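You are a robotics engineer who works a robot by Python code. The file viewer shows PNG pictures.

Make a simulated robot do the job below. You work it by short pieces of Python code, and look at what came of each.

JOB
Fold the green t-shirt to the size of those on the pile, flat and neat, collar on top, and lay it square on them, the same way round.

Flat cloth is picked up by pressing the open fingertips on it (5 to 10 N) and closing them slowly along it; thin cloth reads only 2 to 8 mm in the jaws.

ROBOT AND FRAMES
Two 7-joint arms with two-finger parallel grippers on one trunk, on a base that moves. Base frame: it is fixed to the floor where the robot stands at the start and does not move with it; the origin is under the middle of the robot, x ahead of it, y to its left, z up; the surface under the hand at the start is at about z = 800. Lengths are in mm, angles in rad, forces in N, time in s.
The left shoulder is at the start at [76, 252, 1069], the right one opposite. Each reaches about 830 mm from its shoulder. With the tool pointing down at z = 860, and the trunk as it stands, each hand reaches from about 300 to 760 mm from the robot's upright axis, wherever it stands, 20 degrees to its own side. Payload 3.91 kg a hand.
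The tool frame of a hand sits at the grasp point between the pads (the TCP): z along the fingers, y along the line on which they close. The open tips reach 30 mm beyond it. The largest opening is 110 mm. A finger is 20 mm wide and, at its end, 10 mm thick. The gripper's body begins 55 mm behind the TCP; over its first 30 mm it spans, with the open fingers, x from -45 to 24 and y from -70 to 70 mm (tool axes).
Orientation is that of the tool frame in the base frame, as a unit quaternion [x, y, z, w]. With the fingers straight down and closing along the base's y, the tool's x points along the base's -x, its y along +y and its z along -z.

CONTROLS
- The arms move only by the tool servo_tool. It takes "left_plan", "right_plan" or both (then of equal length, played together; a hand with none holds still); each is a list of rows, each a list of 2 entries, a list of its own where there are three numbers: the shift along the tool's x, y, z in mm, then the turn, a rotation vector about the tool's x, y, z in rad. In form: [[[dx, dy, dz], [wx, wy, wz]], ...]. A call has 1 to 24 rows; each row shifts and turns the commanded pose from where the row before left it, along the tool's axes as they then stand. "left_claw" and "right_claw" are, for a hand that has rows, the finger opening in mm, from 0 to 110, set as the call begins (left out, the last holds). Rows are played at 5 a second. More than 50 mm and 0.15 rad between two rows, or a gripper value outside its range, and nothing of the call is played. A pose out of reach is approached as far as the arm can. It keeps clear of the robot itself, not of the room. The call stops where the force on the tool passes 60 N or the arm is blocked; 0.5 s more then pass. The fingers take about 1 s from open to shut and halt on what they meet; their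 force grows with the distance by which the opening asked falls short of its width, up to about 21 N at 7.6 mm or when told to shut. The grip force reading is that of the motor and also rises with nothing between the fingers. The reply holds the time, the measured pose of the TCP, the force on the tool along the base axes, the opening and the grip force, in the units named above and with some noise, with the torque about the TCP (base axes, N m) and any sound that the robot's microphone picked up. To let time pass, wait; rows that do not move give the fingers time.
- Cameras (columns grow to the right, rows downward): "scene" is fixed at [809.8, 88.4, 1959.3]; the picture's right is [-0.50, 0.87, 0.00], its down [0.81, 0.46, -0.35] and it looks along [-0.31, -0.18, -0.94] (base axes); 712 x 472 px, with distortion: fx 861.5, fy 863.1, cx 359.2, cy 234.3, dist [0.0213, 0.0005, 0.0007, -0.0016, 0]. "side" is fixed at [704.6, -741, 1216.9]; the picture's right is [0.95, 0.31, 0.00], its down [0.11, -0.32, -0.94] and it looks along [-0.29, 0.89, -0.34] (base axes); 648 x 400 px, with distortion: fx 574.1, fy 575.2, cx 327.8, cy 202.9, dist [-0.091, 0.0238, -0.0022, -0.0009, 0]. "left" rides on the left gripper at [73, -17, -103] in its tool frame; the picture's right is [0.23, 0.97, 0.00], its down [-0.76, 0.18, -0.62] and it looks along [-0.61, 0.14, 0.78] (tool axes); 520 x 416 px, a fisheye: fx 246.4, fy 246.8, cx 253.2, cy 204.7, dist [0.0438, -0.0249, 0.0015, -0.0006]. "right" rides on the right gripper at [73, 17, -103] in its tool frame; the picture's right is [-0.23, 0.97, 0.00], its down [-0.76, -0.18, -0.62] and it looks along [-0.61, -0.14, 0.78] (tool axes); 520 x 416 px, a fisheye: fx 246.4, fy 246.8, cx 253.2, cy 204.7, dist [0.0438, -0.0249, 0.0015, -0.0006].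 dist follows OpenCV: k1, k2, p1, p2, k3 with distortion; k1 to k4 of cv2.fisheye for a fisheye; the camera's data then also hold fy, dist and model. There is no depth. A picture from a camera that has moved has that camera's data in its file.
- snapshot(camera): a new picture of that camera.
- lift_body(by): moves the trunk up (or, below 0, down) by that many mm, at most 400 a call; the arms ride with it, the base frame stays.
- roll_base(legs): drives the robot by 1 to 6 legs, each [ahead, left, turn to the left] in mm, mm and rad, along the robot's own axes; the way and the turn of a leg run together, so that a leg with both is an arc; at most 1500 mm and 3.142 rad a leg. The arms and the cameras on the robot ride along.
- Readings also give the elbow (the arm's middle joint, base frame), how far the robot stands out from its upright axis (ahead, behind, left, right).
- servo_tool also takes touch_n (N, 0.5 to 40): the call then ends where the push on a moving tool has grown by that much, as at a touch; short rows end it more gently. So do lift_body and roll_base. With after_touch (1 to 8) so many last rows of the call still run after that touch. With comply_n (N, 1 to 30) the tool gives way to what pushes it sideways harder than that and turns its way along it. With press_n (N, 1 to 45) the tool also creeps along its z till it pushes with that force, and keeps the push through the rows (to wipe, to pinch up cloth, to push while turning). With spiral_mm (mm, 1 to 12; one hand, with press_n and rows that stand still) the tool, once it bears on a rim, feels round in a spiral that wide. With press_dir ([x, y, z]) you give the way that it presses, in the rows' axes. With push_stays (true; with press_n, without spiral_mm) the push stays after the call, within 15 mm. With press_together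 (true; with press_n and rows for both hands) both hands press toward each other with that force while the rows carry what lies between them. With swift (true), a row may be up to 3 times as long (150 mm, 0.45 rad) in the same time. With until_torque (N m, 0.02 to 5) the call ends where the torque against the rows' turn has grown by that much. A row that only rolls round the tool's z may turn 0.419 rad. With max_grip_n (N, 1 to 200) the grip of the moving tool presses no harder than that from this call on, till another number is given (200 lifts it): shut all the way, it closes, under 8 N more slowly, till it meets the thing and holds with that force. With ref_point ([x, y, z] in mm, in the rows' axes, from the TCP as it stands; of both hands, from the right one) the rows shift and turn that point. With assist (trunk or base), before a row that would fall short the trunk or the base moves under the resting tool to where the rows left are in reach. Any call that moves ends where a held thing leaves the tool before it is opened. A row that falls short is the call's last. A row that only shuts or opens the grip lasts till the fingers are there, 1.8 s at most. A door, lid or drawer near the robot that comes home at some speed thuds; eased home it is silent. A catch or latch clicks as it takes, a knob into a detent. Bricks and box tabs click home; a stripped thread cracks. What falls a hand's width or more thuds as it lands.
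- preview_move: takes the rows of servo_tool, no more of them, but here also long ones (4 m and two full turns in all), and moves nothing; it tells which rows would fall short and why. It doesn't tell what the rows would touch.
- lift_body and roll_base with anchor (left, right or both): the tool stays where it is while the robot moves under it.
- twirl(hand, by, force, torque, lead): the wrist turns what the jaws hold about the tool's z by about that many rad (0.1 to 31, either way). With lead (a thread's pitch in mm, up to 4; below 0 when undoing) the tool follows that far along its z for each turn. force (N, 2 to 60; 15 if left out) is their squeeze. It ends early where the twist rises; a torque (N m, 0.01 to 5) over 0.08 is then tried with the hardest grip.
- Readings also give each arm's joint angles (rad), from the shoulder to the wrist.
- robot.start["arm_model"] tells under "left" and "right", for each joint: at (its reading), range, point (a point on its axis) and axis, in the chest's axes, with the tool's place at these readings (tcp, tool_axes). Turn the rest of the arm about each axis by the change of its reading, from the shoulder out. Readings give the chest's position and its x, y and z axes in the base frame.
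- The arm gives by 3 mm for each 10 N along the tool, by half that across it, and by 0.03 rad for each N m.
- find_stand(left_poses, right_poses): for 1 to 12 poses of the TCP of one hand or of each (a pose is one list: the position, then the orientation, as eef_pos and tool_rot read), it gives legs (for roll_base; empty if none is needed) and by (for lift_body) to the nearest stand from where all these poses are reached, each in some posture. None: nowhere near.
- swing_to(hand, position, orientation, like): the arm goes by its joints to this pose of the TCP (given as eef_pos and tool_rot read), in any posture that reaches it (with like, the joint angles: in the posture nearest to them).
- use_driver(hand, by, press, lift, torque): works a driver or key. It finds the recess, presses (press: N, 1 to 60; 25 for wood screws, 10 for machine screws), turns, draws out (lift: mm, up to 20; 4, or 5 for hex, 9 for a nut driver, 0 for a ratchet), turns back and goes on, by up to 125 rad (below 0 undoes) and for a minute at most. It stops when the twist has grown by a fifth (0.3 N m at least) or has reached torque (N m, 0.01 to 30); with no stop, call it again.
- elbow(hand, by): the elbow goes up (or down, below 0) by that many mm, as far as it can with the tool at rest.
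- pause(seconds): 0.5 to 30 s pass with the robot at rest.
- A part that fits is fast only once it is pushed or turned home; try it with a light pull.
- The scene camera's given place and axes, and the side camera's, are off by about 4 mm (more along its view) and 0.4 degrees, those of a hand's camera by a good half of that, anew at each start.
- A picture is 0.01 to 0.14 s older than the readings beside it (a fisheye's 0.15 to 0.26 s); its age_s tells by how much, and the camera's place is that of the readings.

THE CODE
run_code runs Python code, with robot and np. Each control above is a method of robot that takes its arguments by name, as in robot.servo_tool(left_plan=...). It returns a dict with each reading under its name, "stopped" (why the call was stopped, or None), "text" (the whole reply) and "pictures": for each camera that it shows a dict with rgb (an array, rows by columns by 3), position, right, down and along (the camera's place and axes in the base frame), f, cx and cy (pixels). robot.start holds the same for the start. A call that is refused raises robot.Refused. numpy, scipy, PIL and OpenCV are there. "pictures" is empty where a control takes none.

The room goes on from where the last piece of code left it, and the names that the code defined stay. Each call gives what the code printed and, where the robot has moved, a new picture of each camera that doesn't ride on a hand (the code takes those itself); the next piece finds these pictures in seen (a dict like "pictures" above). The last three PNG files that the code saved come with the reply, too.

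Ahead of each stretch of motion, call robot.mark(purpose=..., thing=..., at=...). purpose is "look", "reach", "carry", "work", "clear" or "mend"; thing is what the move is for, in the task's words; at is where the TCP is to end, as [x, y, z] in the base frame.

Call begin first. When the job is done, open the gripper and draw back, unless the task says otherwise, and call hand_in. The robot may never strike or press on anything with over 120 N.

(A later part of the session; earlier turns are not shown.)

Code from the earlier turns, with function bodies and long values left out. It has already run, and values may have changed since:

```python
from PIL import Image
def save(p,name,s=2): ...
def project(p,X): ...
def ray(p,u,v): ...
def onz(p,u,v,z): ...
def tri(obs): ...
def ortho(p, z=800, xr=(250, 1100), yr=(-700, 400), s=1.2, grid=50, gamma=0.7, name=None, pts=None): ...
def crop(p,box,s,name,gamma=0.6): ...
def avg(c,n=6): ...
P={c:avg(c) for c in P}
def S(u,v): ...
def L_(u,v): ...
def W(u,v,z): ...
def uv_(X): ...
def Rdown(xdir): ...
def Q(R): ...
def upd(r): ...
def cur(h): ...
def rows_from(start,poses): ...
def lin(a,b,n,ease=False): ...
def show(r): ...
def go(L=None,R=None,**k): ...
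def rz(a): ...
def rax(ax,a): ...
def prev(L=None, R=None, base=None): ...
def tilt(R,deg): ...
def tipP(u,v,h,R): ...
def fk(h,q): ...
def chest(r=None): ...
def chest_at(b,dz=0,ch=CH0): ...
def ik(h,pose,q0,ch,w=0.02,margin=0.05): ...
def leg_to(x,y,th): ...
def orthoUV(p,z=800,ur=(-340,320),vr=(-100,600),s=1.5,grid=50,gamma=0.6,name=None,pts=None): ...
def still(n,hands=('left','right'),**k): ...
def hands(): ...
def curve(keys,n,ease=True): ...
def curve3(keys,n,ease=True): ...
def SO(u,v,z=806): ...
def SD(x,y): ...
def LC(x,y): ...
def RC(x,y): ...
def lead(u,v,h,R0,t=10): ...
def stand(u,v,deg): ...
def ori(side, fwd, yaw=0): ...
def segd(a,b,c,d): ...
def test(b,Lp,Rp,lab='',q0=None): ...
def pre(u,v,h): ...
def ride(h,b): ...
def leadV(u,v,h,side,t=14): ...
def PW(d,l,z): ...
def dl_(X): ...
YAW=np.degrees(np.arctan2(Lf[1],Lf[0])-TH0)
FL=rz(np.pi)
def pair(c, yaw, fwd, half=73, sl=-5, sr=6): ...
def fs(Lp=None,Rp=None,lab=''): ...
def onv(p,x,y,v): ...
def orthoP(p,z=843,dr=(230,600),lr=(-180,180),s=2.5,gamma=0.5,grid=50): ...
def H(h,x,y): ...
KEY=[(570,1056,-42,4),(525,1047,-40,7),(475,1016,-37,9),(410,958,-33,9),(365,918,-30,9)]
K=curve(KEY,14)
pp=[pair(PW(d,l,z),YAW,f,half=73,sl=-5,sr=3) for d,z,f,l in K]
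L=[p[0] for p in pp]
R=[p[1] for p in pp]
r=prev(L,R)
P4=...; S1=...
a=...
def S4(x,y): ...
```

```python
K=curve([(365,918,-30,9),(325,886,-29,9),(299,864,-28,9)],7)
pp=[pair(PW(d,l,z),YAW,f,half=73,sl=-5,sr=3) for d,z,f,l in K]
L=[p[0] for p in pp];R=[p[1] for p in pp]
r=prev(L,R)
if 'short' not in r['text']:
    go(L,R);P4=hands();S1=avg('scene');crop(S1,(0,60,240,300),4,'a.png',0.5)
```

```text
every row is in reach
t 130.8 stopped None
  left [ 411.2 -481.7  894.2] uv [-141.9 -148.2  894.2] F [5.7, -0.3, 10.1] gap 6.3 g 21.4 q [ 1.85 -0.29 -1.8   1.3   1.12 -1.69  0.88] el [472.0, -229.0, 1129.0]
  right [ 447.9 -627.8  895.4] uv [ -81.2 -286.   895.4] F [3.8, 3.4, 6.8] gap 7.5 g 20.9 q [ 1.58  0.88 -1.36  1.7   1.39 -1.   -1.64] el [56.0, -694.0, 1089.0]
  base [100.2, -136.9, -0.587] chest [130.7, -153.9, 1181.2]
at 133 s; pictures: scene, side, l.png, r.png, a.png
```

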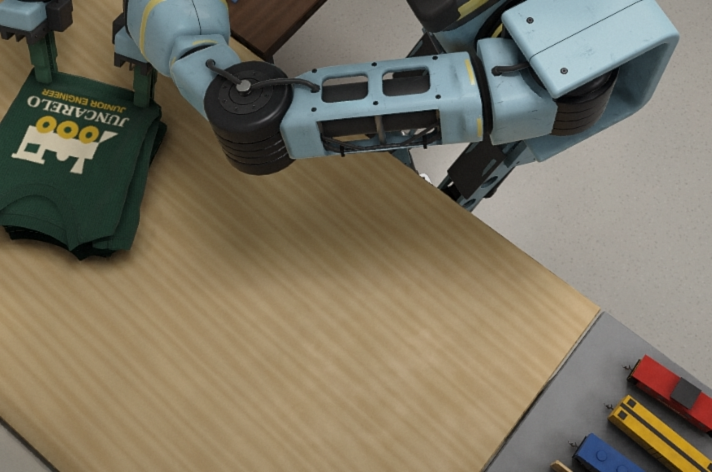

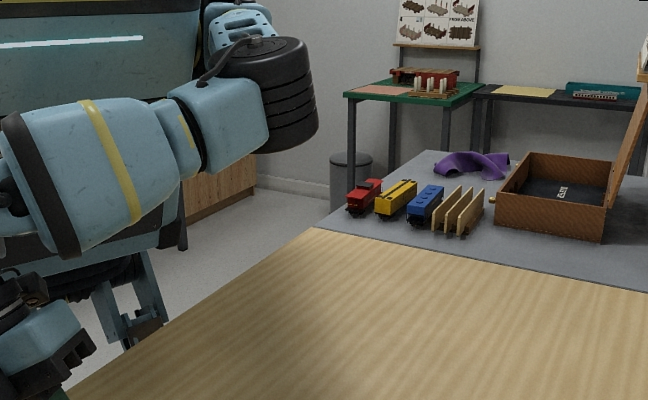

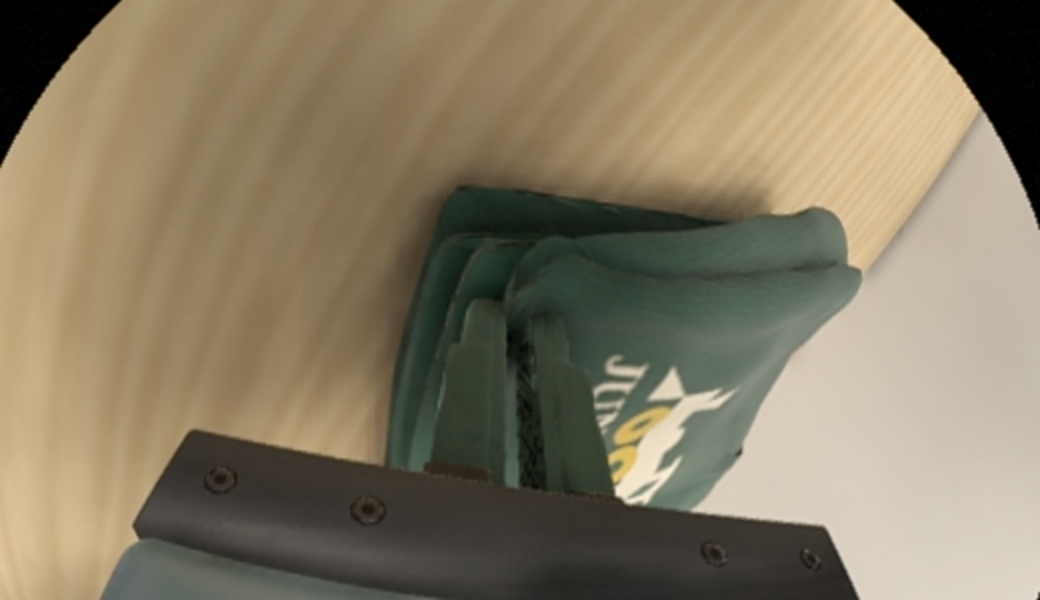

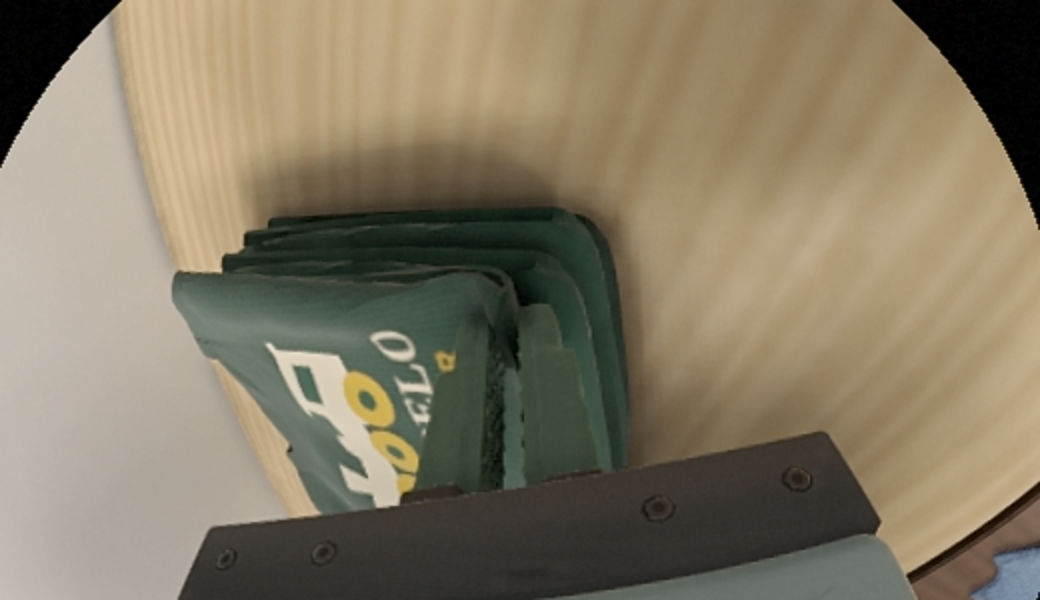

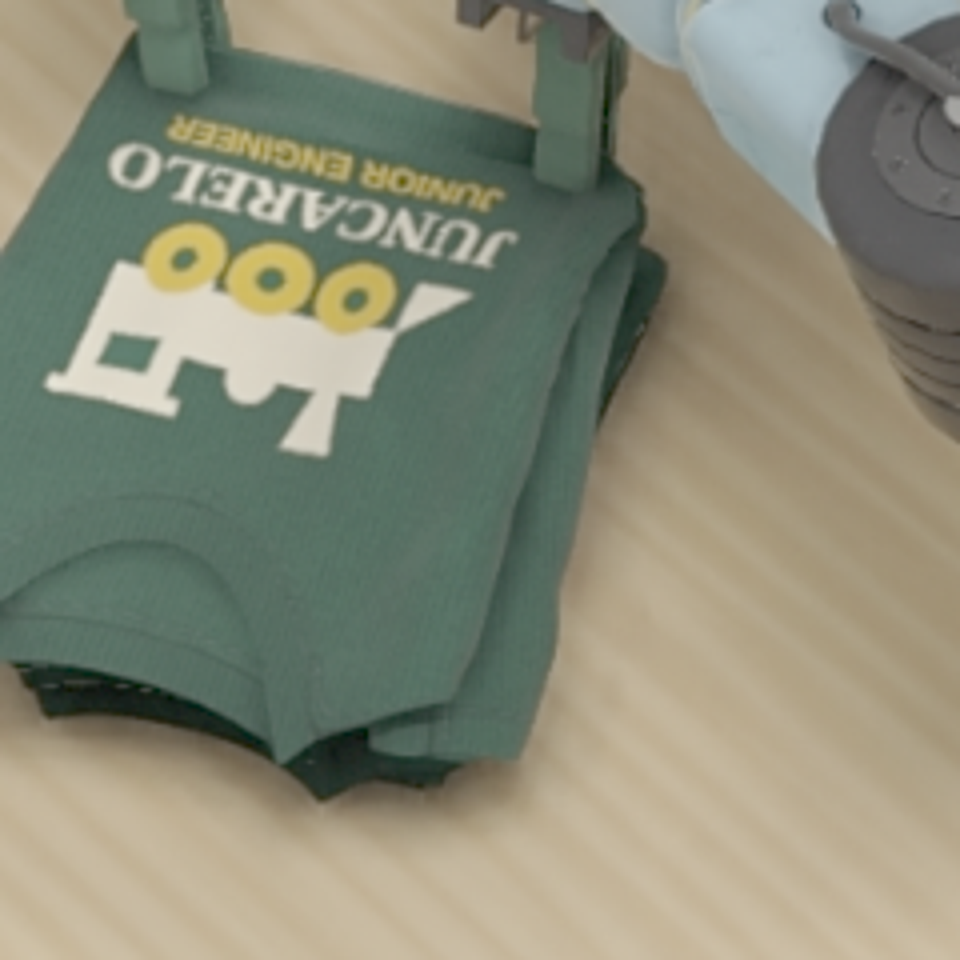

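```python
for h in ('left','right'):
    p,R_=cur(h);print(h,dl_(p+30*R_[:,2]))
for nm,o in [('hem L',[H('left',835,215),S4(517,760)]),('shoulder L',[H('left',861,272),S4(452,702)]),('tipR',[H('left',741,452),H('right',213,357)]),('tipL',[H('right',287,451),S4(280,765)]),('wheel',[H('left',640,430),S4(357,298)]),('wheelR',[H('right',365,400),S4(185,258)])]:
    X,e=tri(o);print(nm,dl_(X),e)
a=[orthoP(P['scene'],z=846,dr=(240,580),lr=(-130,160),s=2.4),orthoP(S1,z=870,dr=(240,580),lr=(-130,160),s=2.4)]
Image.fromarray(np.hstack(a)).save('o.png')
```

```text
left [300.8  82.5 868. ]
right [302.1 -64.1 869.1]
hem L [513.3 134.2 849.1] [array([-0.2,  1.2]), array([1. , 0.3])]
shoulder L [508.7 117.2 881.4] [array([-0.1,  0.7]), array([0.5, 0.2])]
tipR [517.2 -33.4 878.6] [array([-1.4, -1.1]), array([-1.6,  1.2])]
tipL [538.1  66.6 863.7] [array([-2.6, -1.6]), array([ 3.5, -1. ])]
wheel [377.8  28.9 880.9] [array([-0.2,  0.8]), array([0.3, 0.4])]
wheelR [376.8 -32.5 879.8] [array([-3.9, -2.7]), array([ 2.9, -0.9])]
at 133 s; pictures: o.png
```

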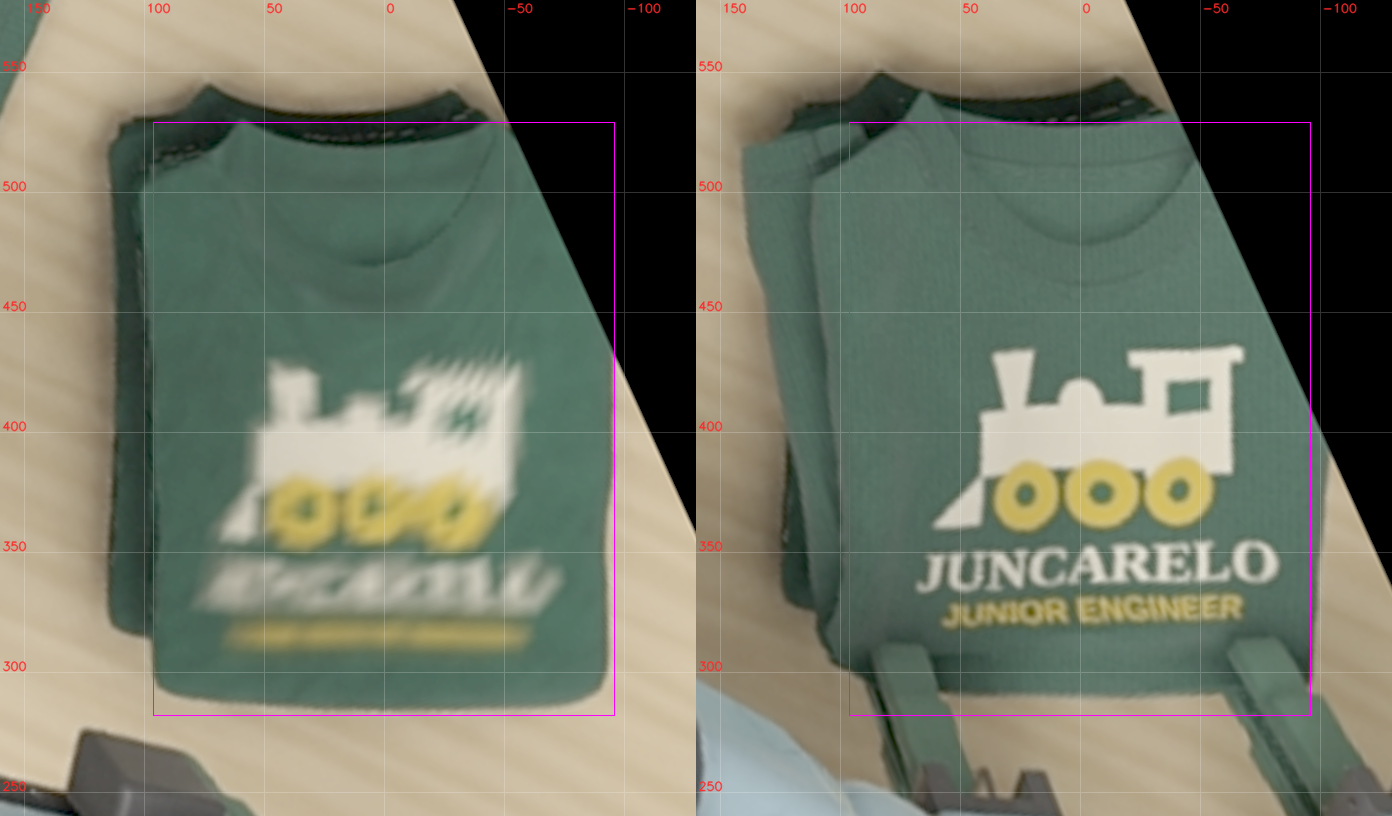

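```python
pp=[pair(PW(d,9,z),YAW,-28,half=73,sl=-5,sr=3) for d,z in [(300,872),(296,873),(293,871)]]
L=[p[0] for p in pp];R=[p[1] for p in pp]
r=prev(L,R)
if 'short' not in r['text']:
    go(L,R)
    pp=[pair(PW(d,9,z),YAW,f,half=73,sl=-5,sr=3) for d,z,f in [(293,873,-28),(292,876,-28),(290,881,-27),(288,890,-25),(288,905,-21),(292,925,-16),(300,948,-10),(312,968,-5)]]
    L=[p[0] for p in pp];R=[p[1] for p in pp]
    r=prev(L,R)
    if 'short' not in r['text']:
        robot.mark(purpose='clear',thing='green t-shirt',at=L[-1][0].round().tolist())
        go(L,R,left_claw=28,right_claw=28)
    P4=hands();S1=avg('scene');crop(S1,(0,40,240,280),4,'a.png',0.5)
```

```text
every row is in reach
t 133.8 stopped None
  left [ 402.9 -484.2  896.5] uv [-149.7 -152.   896.5] F [2.2, -0.3, 6.0] gap 5.4 g 20.9 q [ 1.85 -0.3  -1.79  1.31  1.13 -1.69  0.88] el [471.0, -231.2, 1128.0]
  right [ 437.8 -630.4  897.3] uv [ -90.7 -290.3  897.3] F [2.9, 2.1, 4.4] gap 6.9 g 21.7 q [ 1.58  0.9  -1.36  1.72  1.4  -1.03 -1.64] el [49.0, -695.9, 1091.9]
  base [100.1, -137.0, -0.588] chest [130.5, -154.3, 1180.9]
every row is in reach
t 136.1 stopped None
  left [ 433.9 -476.5  995.9] uv [-120.4 -139.2  995.9] F [0.3, -0.1, -0.1] gap 28.5 g 0.0 q [ 1.91 -0.06 -1.45  1.42  1.36 -1.67  0.7 ] el [533.0, -181.0, 1154.0]
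  right [ 469.8 -623.3  993.6] uv [ -60.4 -277.9  993.6] F [0.1, 0.4, -0.3] gap 27.9 g 0.1 q [ 1.9   0.61 -1.42  1.43  1.55 -1.6  -1.58] el [152.9, -673.9, 1153.9]
  base [100.2, -136.9, -0.588] chest [130.9, -155.0, 1180.5]
at 136 s; pictures: scene, side, l.png, r.png, a.png
```

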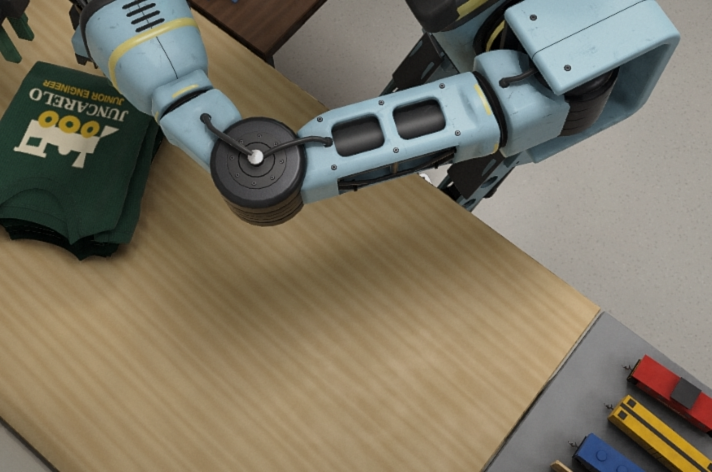

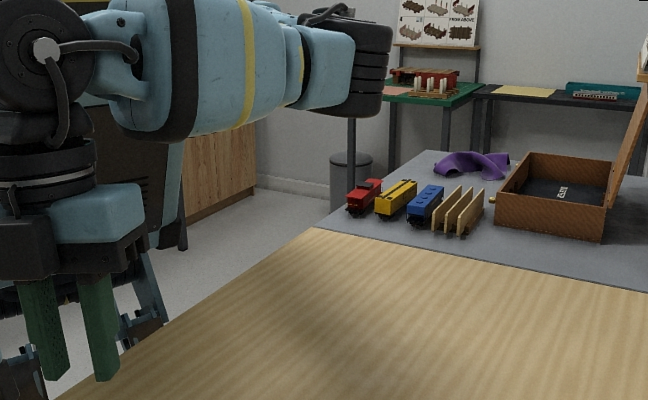

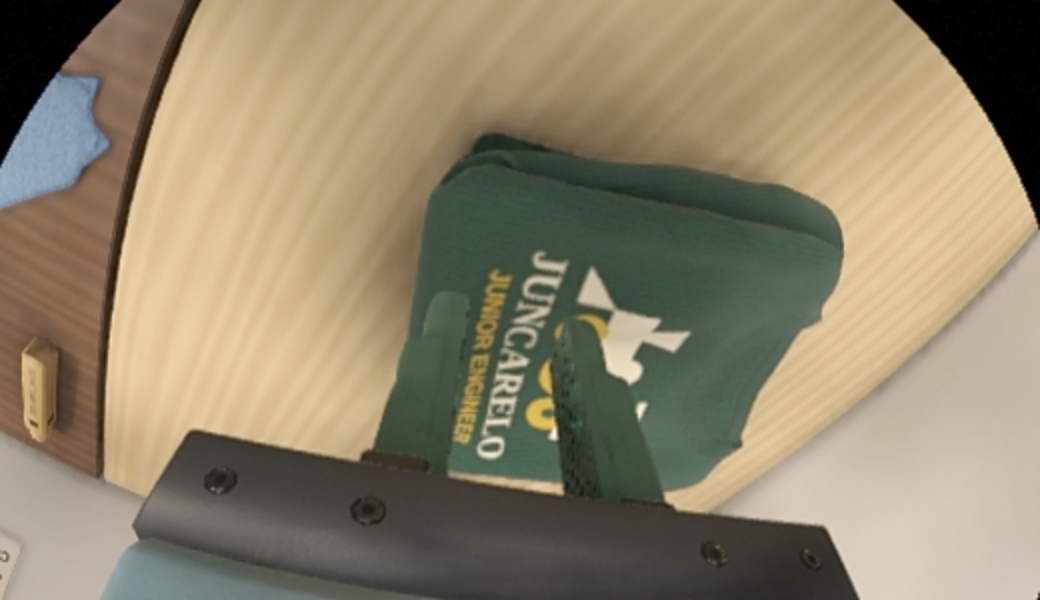

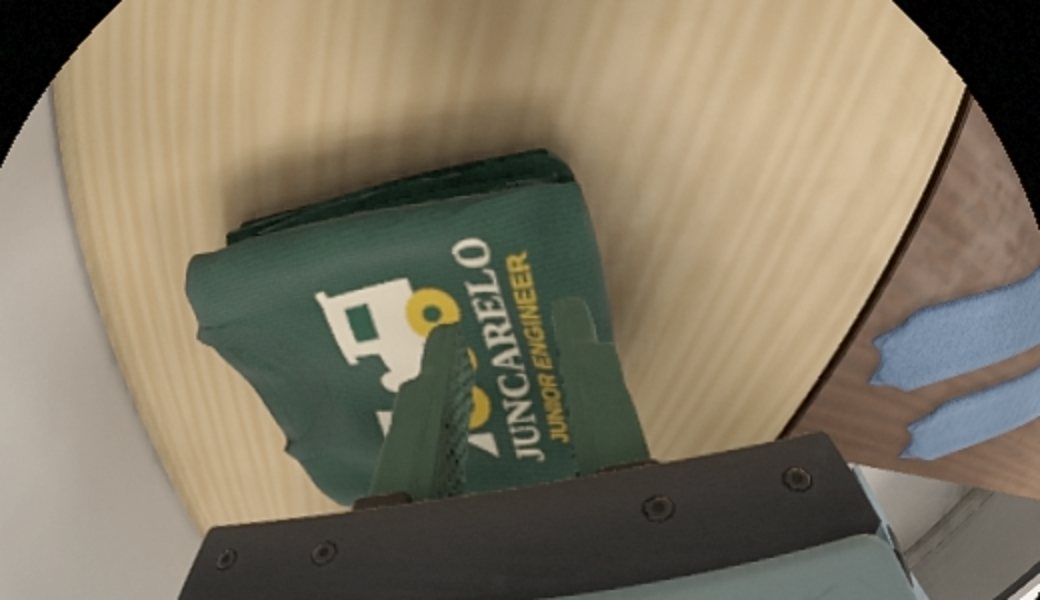

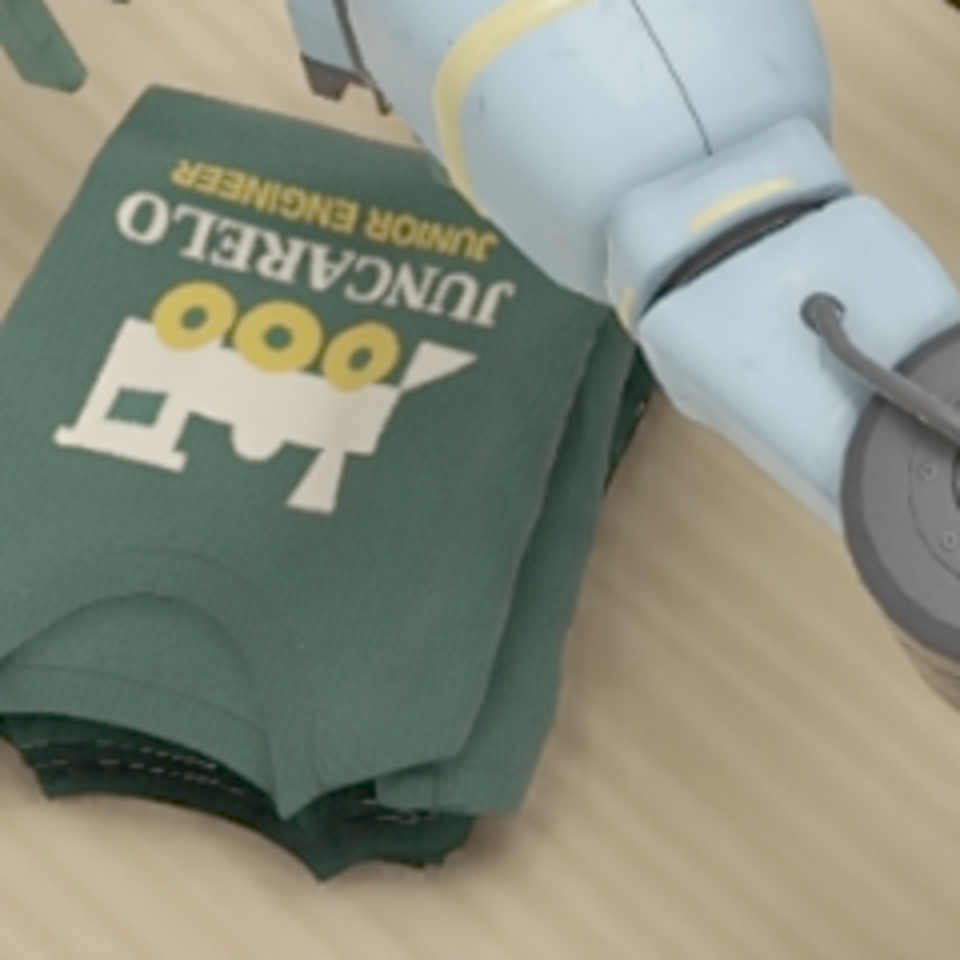

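```python
def S4(x,y): return (S1,x/4-.5,40+y/4-.5)
for nm,o in [('hem L',[H('left',832,212),S4(517,812)]),('shoulder L',[H('left',843,255),S4(458,755)]),('tipR',[H('left',742,447),H('right',197,338)]),('tipL',[H('right',287,452),H('left',821,321),S4(283,820)]),('foldR',[H('right',577,183),S4(152,86)]),('cow',[H('left',594,267),H('right',497,457),S4(478,357)]),('chimney',[H('left',691,333),S4(333,513)]),('roof',[H('right',316,294),S4(53,438)]),('wheelR',[H('right',433,314),S4(192,316)]),('O',[H('right',472,252),H('left',489,449),S4(142,217)])]:
    X,e=tri(o);print(nm,dl_(X),e)
a=[orthoP(P['scene'],z=846,dr=(240,580),lr=(-130,160),s=2),orthoP(S1,z=872,dr=(240,580),lr=(-130,160),s=2),orthoP(P4['left'],z=870,dr=(240,580),lr=(-130,160),s=2),orthoP(P4['right'],z=872,dr=(240,580),lr=(-130,160),s=2)]
Image.fromarray(np.vstack([np.hstack(a[:2]),np.hstack(a[2:])])).save('o.png')
crop(S1,(40,170,170,280),8,'a.png',0.45);crop(P4['left'],(200,55,440,180),5,'b.png',0.45)
```

```text
hem L [504.6 130.9 852.6] [array([-0.1,  0.5]), array([0.5, 0.1])]
shoulder L [499.5 115.9 883. ] [array([-0.1,  0.5]), array([0.4, 0.1])]
tipR [525.6 -45.9 873.8] [array([-1.3, -1. ]), array([-1.6,  1.2])]
tipL [528.4  65.4 865. ] [array([-4.7, -0.3]), array([-1.5, -0.6]), array([ 4.5, -1.8])]
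foldR [286.1 -84.2 883.3] [array([-4.5, -1.5]), array([ 2. , -1.9])]
cow [359.   71.  887.6] [array([-2.5,  1. ]), array([-3.2,  0. ]), array([ 2.2, -0.6])]
chimney [429.4  43.4 884.1] [array([-0.5,  1.4]), array([1.1, 0.6])]
roof [424.8 -59.  880.9] [array([-4.6, -1.8]), array([ 3.8, -1.4])]
wheelR [367.3 -33.2 881.6] [array([-4.5, -1.6]), array([ 2.9, -1.9])]
O [337.8 -63.2 885.7] [array([-4.8, -1.8]), array([-0.2,  0.3]), array([ 3. , -1.6])]
at 136 s; pictures: o.png, a.png, b.png
```

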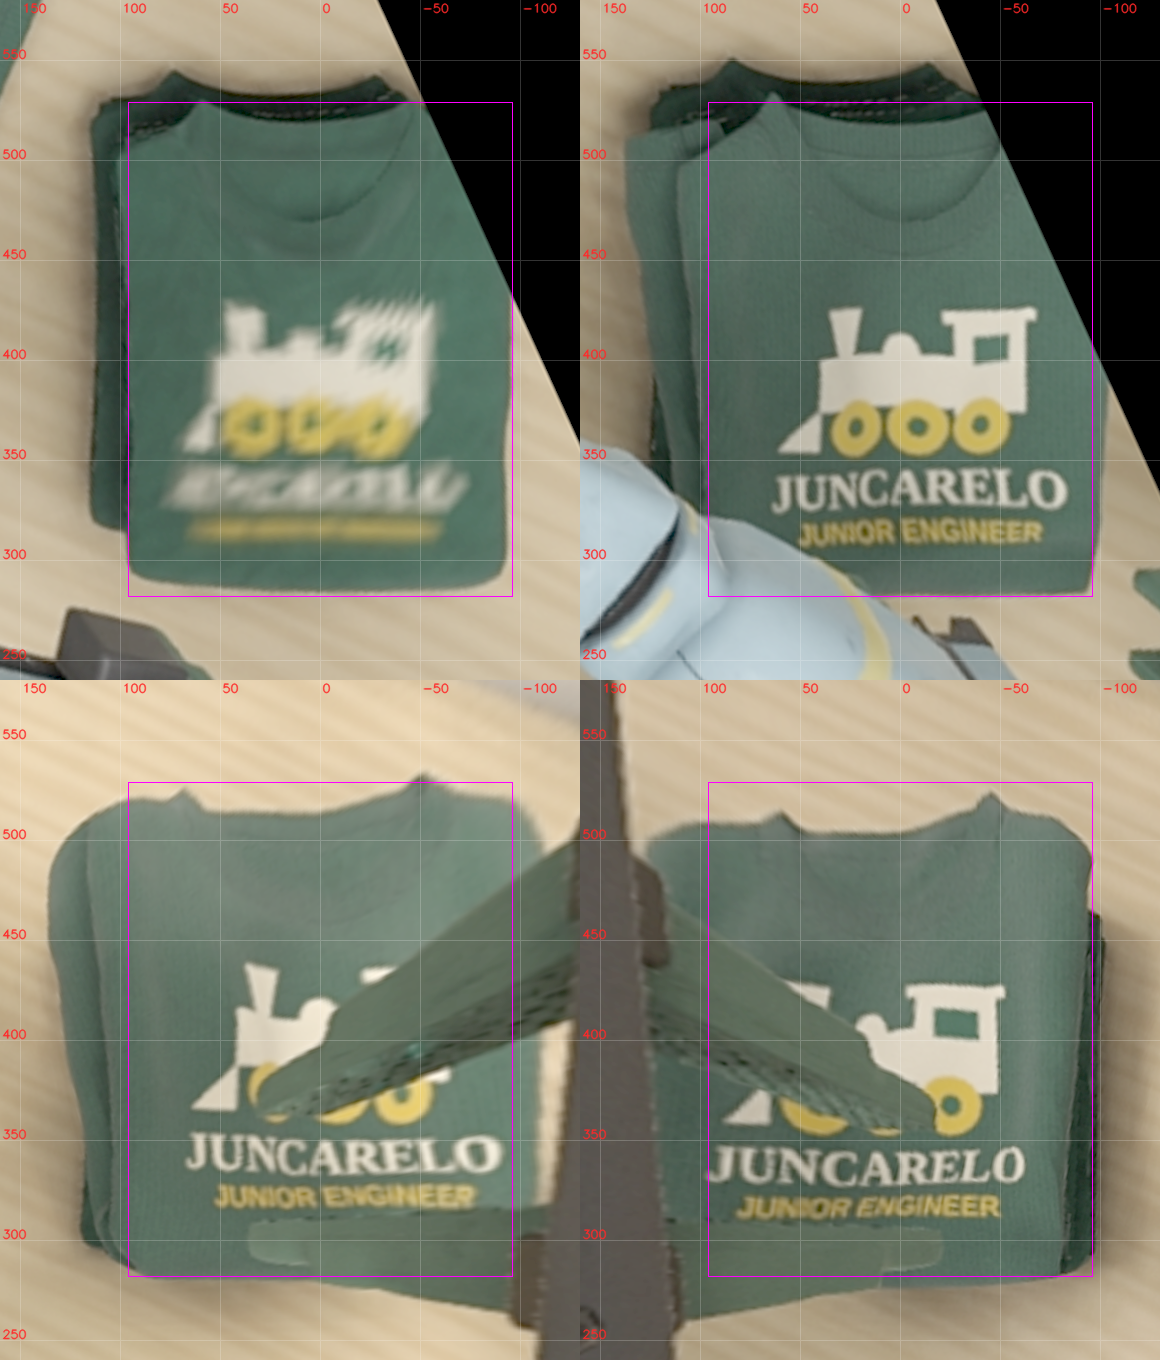

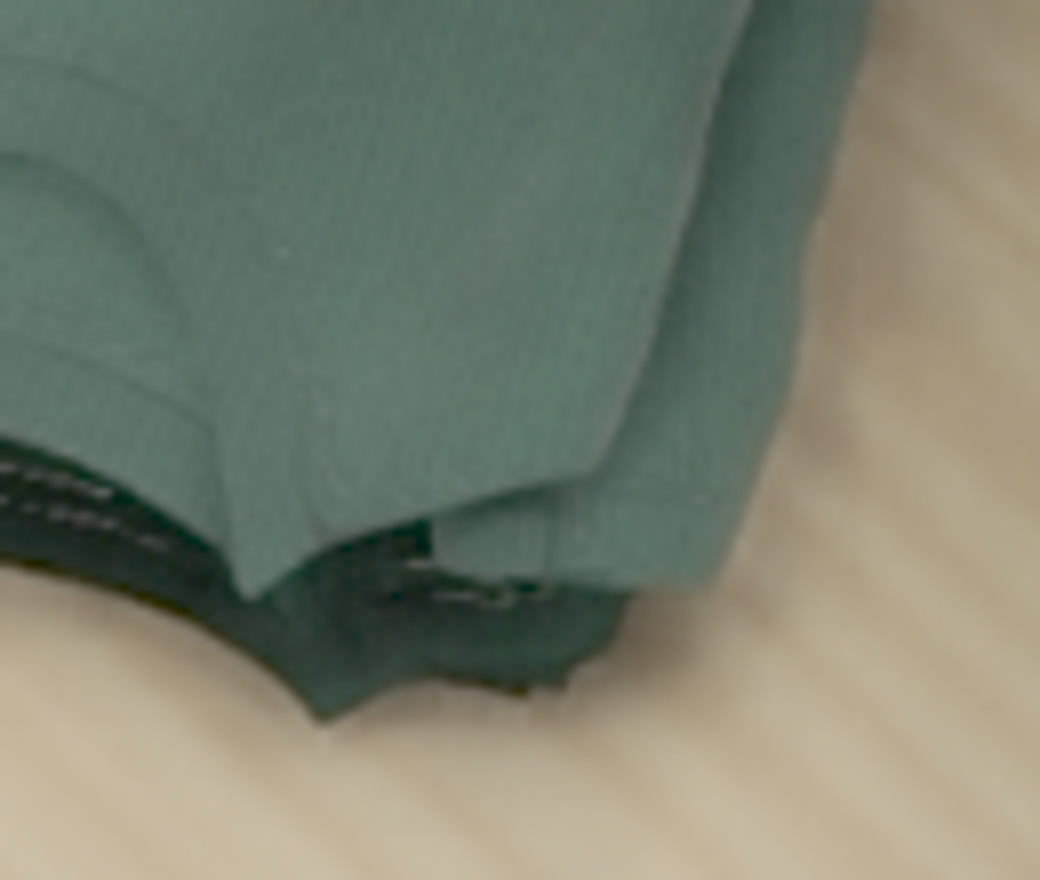

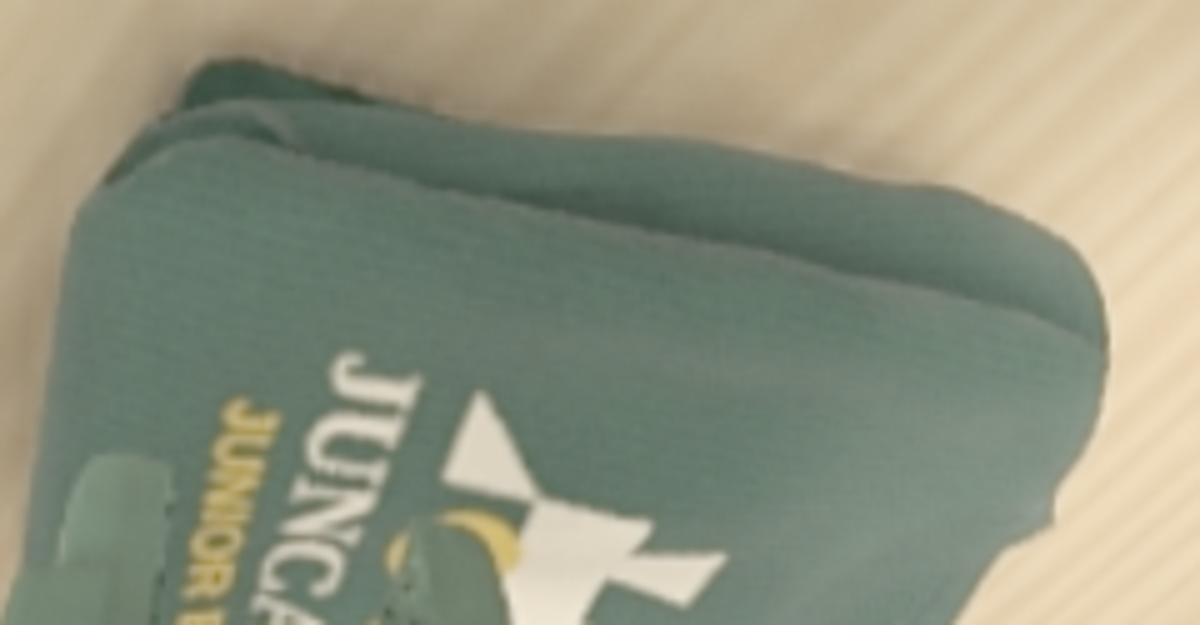

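```python
OT=ori(-3,0,YAW)@FL
def face(l,z,d=455): return (PW(d,l+10,z)-30*OT[:,2],OT)
a=cur('left');tip=dl_(a[0]+30*a[1][:,2]);print(tip)
K=curve3([(tip[0],tip[1]-10,tip[2]),(390,125,945),(448,152,890),(455,154,832)],10)
Rs=[x[1] for x in lin(a,face(150,830),10)]
L=[(PW(d,l+10,z)-30*R_[:,2],R_) for (d,l,z),R_ in zip(K,Rs)]
r=prev(L)
if 'short' not in r['text']:
    robot.mark(purpose='reach',thing='green t-shirt',at=L[-1][0].round().tolist())
    go(L,left_claw=64)
    P4=hands();S1=avg('scene');crop(S1,(0,100,240,320),4,'a.png',0.5)
```

```text
[312.1  82.2 966.1]
every row is in reach
t 138.6 stopped None
  left [ 555.7 -364.   860.9] uv [-19.3  -7.8 860.9] F [0.0, -0.1, 0.3] gap 64.5 g 0.1 q [ 1.66  0.37 -1.51  1.57  1.26 -1.48  0.45] el [591.9, -50.1, 1076.0]
  right [ 469.5 -623.4  993.8] uv [ -60.7 -278.   993.8] F [0.3, 0.5, 0.0] gap 27.9 g 0.0 q [ 1.89  0.61 -1.41  1.44  1.54 -1.6  -1.58] el [153.1, -675.0, 1155.1]
  base [100.1, -137.0, -0.588] chest [130.7, -155.2, 1180.7]
at 139 s; pictures: scene, side, l.png, r.png, a.png
```

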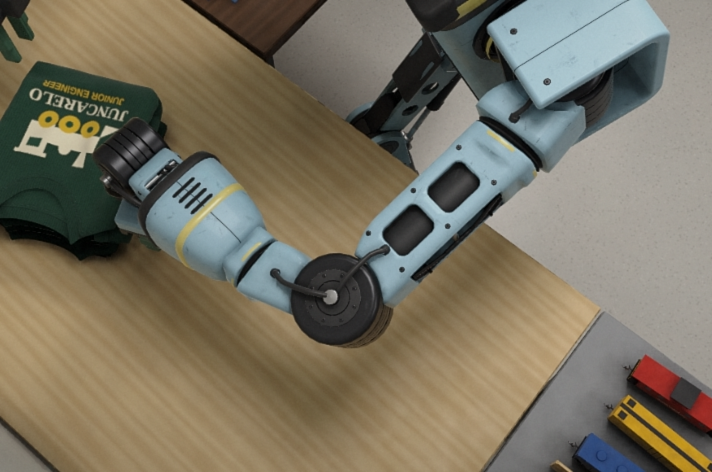

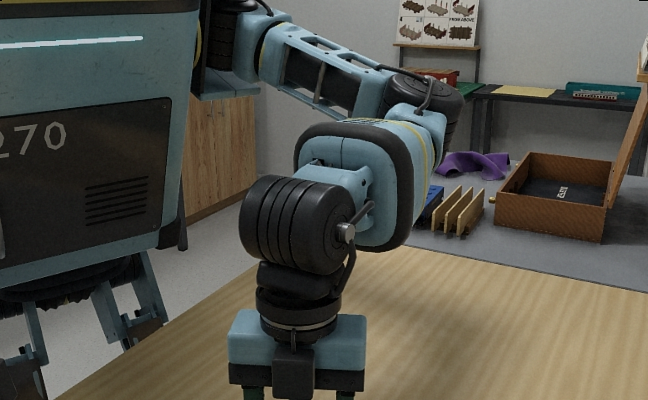

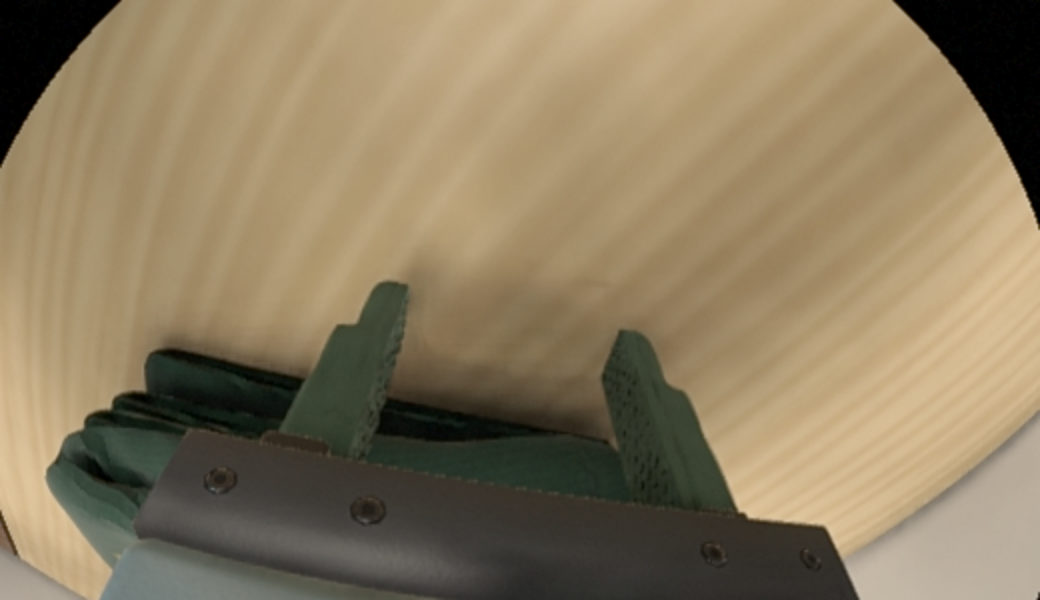

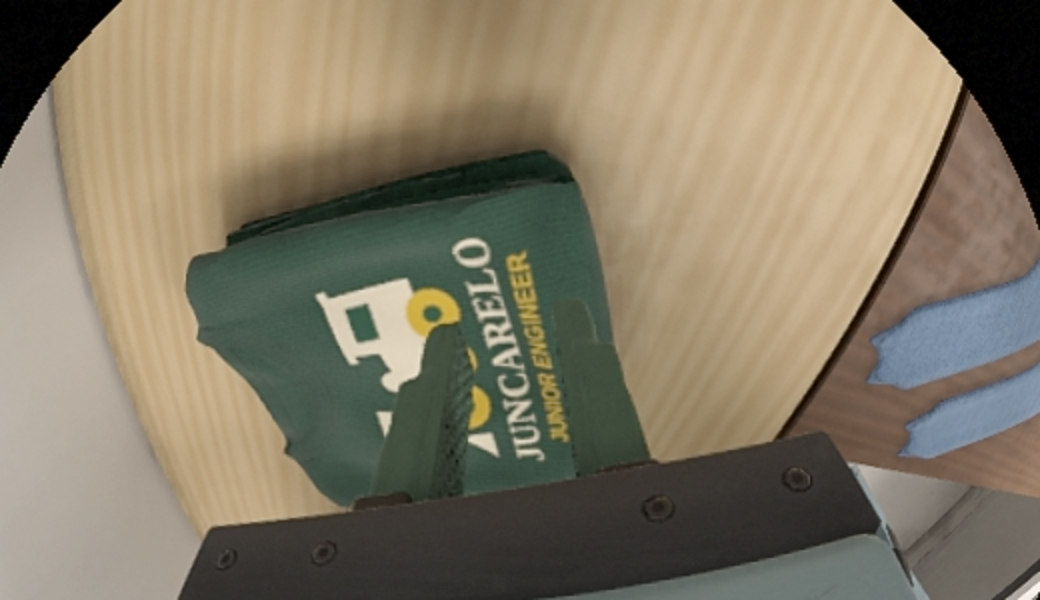

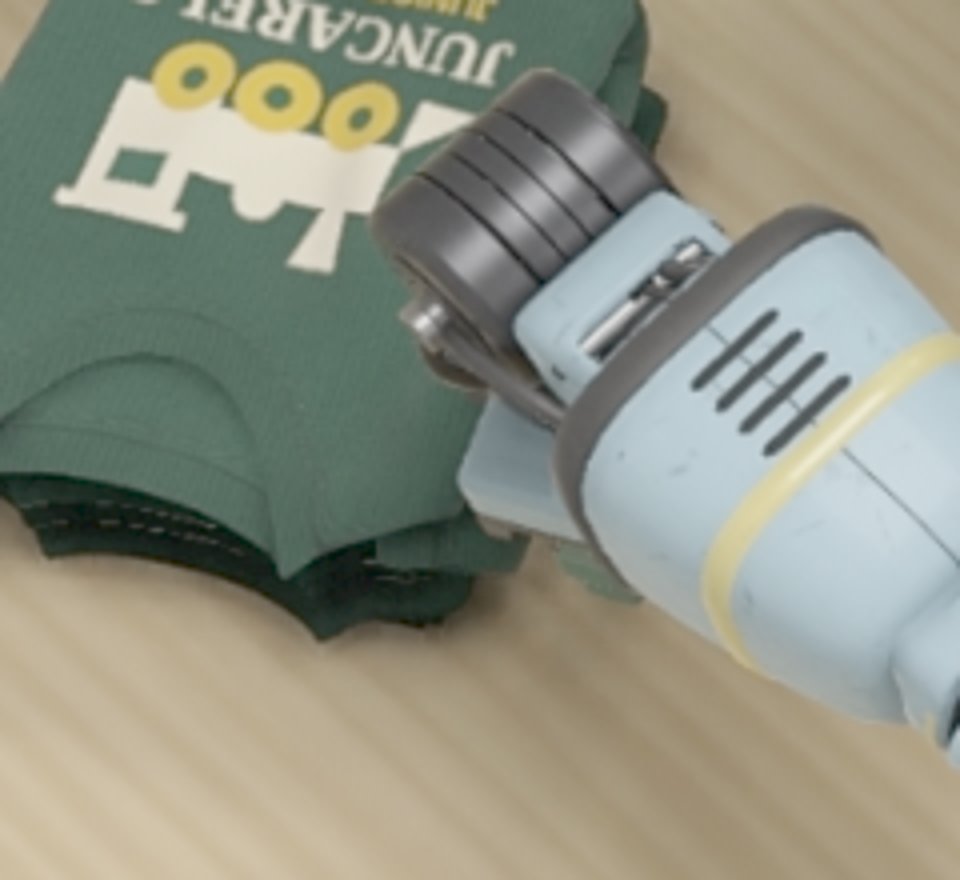

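```python
L=[face(l,z) for l,z in [(144,828),(135,827),(129,831),(123,836),(117,842),(112,848),(107,853),(104,857)]]
robot.mark(purpose='work',thing='green t-shirt',at=L[-1][0].round().tolist())
r=go(L,touch_n=3)
p,R_=cur('left');print(dl_(p+30*R_[:,2]))
P6=hands()
a=cur('left');tip=dl_(a[0]+30*a[1][:,2])
K=curve3([(tip[0],tip[1]-10,tip[2]),(455,135,tip[2]+3),(445,165,905),(410,175,965)],8)
L=[face(l,z,d) for d,l,z in K]
robot.mark(purpose='clear',thing='green t-shirt',at=L[-1][0].round().tolist())
go(L);P4=hands();S1=avg('scene');crop(S1,(0,40,240,280),4,'a.png',0.5)
```

```text
t 141.6 stopped None
  left [ 567.9 -411.9  887.3] uv [ 8.000e-01 -5.300e+01  8.873e+02] F [-0.2, 0.0, 0.2] gap 64.5 g 0.1 q [ 1.72  0.24 -1.49  1.36  1.31 -1.49  0.38] el [580.1, -94.0, 1093.1]
  right [ 469.5 -623.4  993.6] uv [ -60.7 -278.   993.6] F [0.1, 0.4, -0.4] gap 27.9 g 0.0 q [ 1.89  0.61 -1.42  1.44  1.54 -1.59 -1.58] el [153.1, -675.0, 1155.1]
  base [100.1, -137.0, -0.588] chest [130.7, -155.3, 1181.3]
[455.1 114.5 857.3]
t 144.6 stopped None
  left [ 506.7 -355.3  994.7] uv [-69.   -7.5 994.7] F [0.0, -0.1, -0.2] gap 64.5 g 0.0 q [ 1.85  0.37 -1.39  1.8   1.45 -1.69  0.66] el [602.9, -56.0, 1138.0]
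  right [ 469.4 -623.5  993.6] uv [ -60.7 -278.2  993.6] F [0.0, 0.5, -0.2] gap 27.9 g 0.0 q [ 1.89  0.61 -1.42  1.44  1.54 -1.59 -1.58] el [153.1, -675.0, 1155.1]
  base [100.1, -137.0, -0.588] chest [130.8, -155.4, 1181.0]
at 145 s; pictures: scene, side, l.png, r.png, a.png
```

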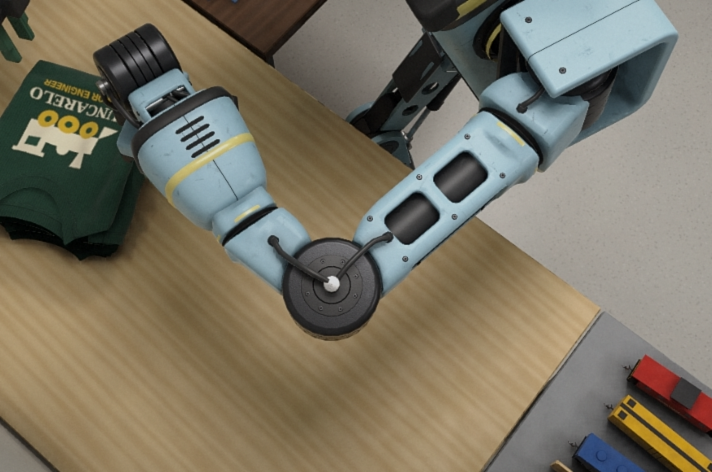

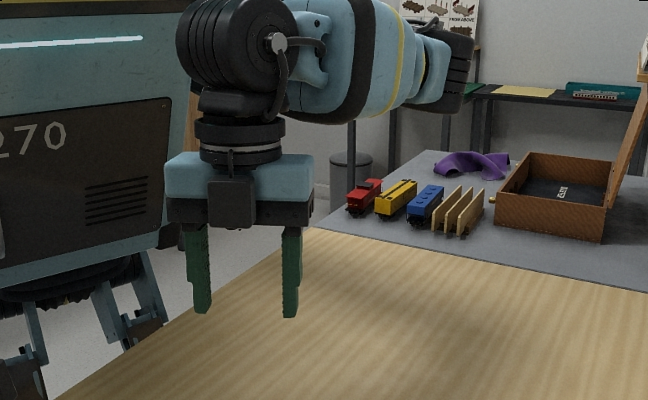

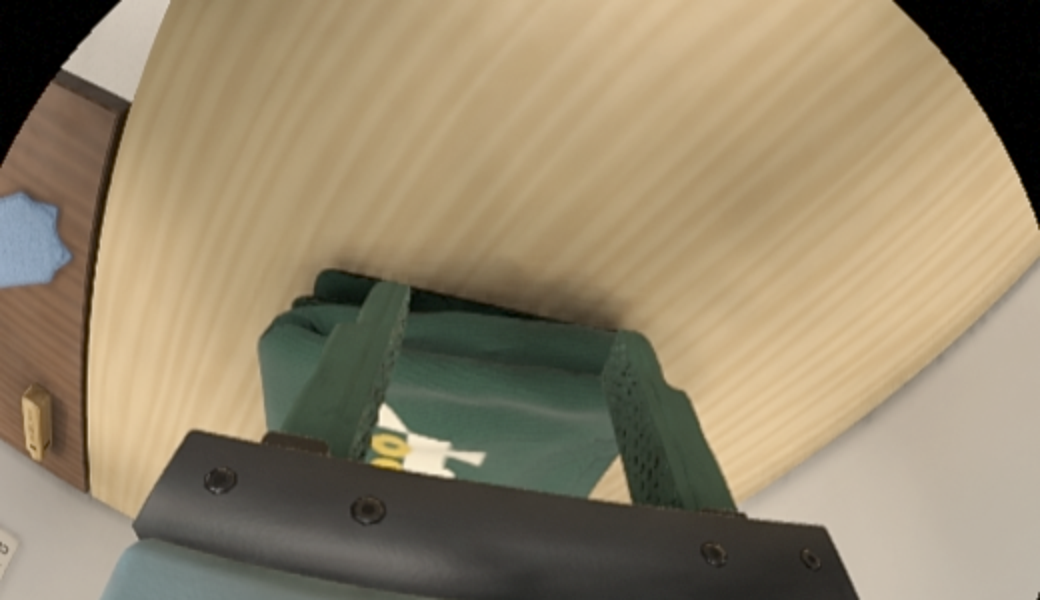

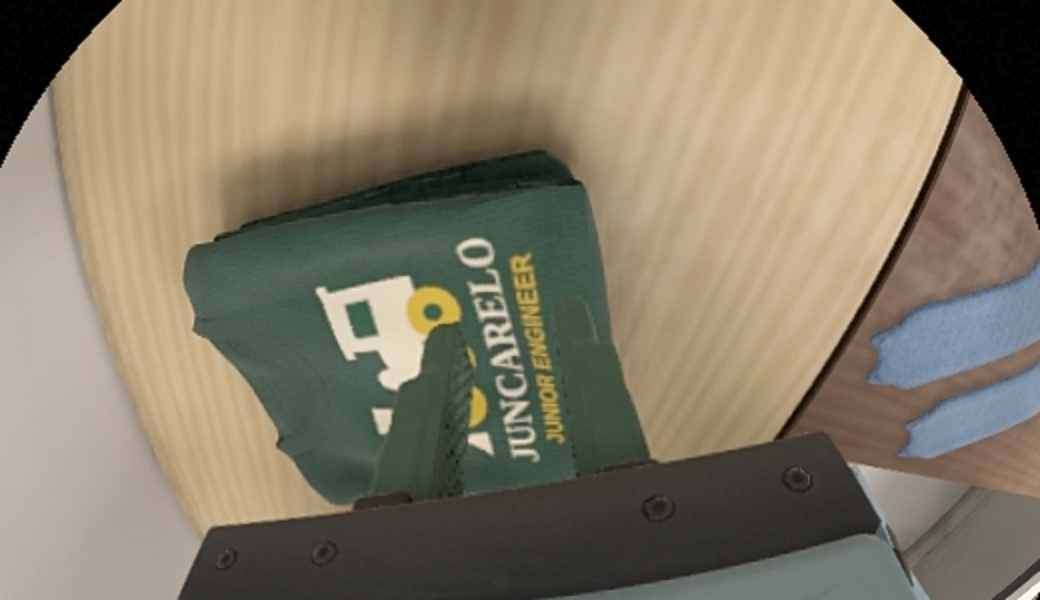

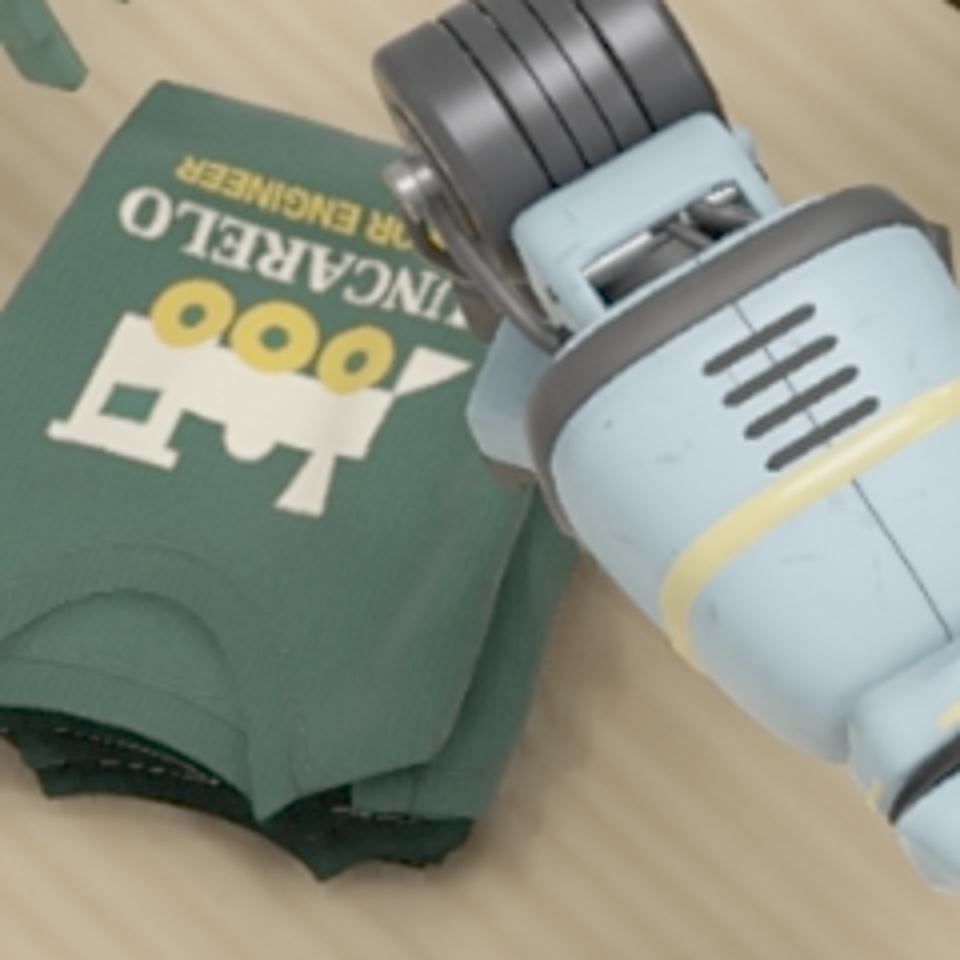

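```python
P4=hands();S1=avg('scene',8)
a=[orthoP(P['scene'],z=846,dr=(240,580),lr=(-130,160),s=2),orthoP(S1,z=876,dr=(240,580),lr=(-130,160),s=2),orthoP(P4['left'],z=862,dr=(240,580),lr=(-130,160),s=2),orthoP(P4['right'],z=878,dr=(240,580),lr=(-130,160),s=2)]
Image.fromarray(np.vstack([np.hstack(a[:2]),np.hstack(a[2:])])).save('o.png')
crop(P4['left'],(110,120,350,260),5,'b.png',0.45);crop(P4['right'],(80,60,320,260),5,'c.png',0.45)
for h in P4: print(h,dl_(P4[h]['position']))
```

```text
left [ 392.   263.9 1093.6]
right [ 284.5 -144.3 1090.8]
at 145 s; pictures: o.png, b.png, c.png
```

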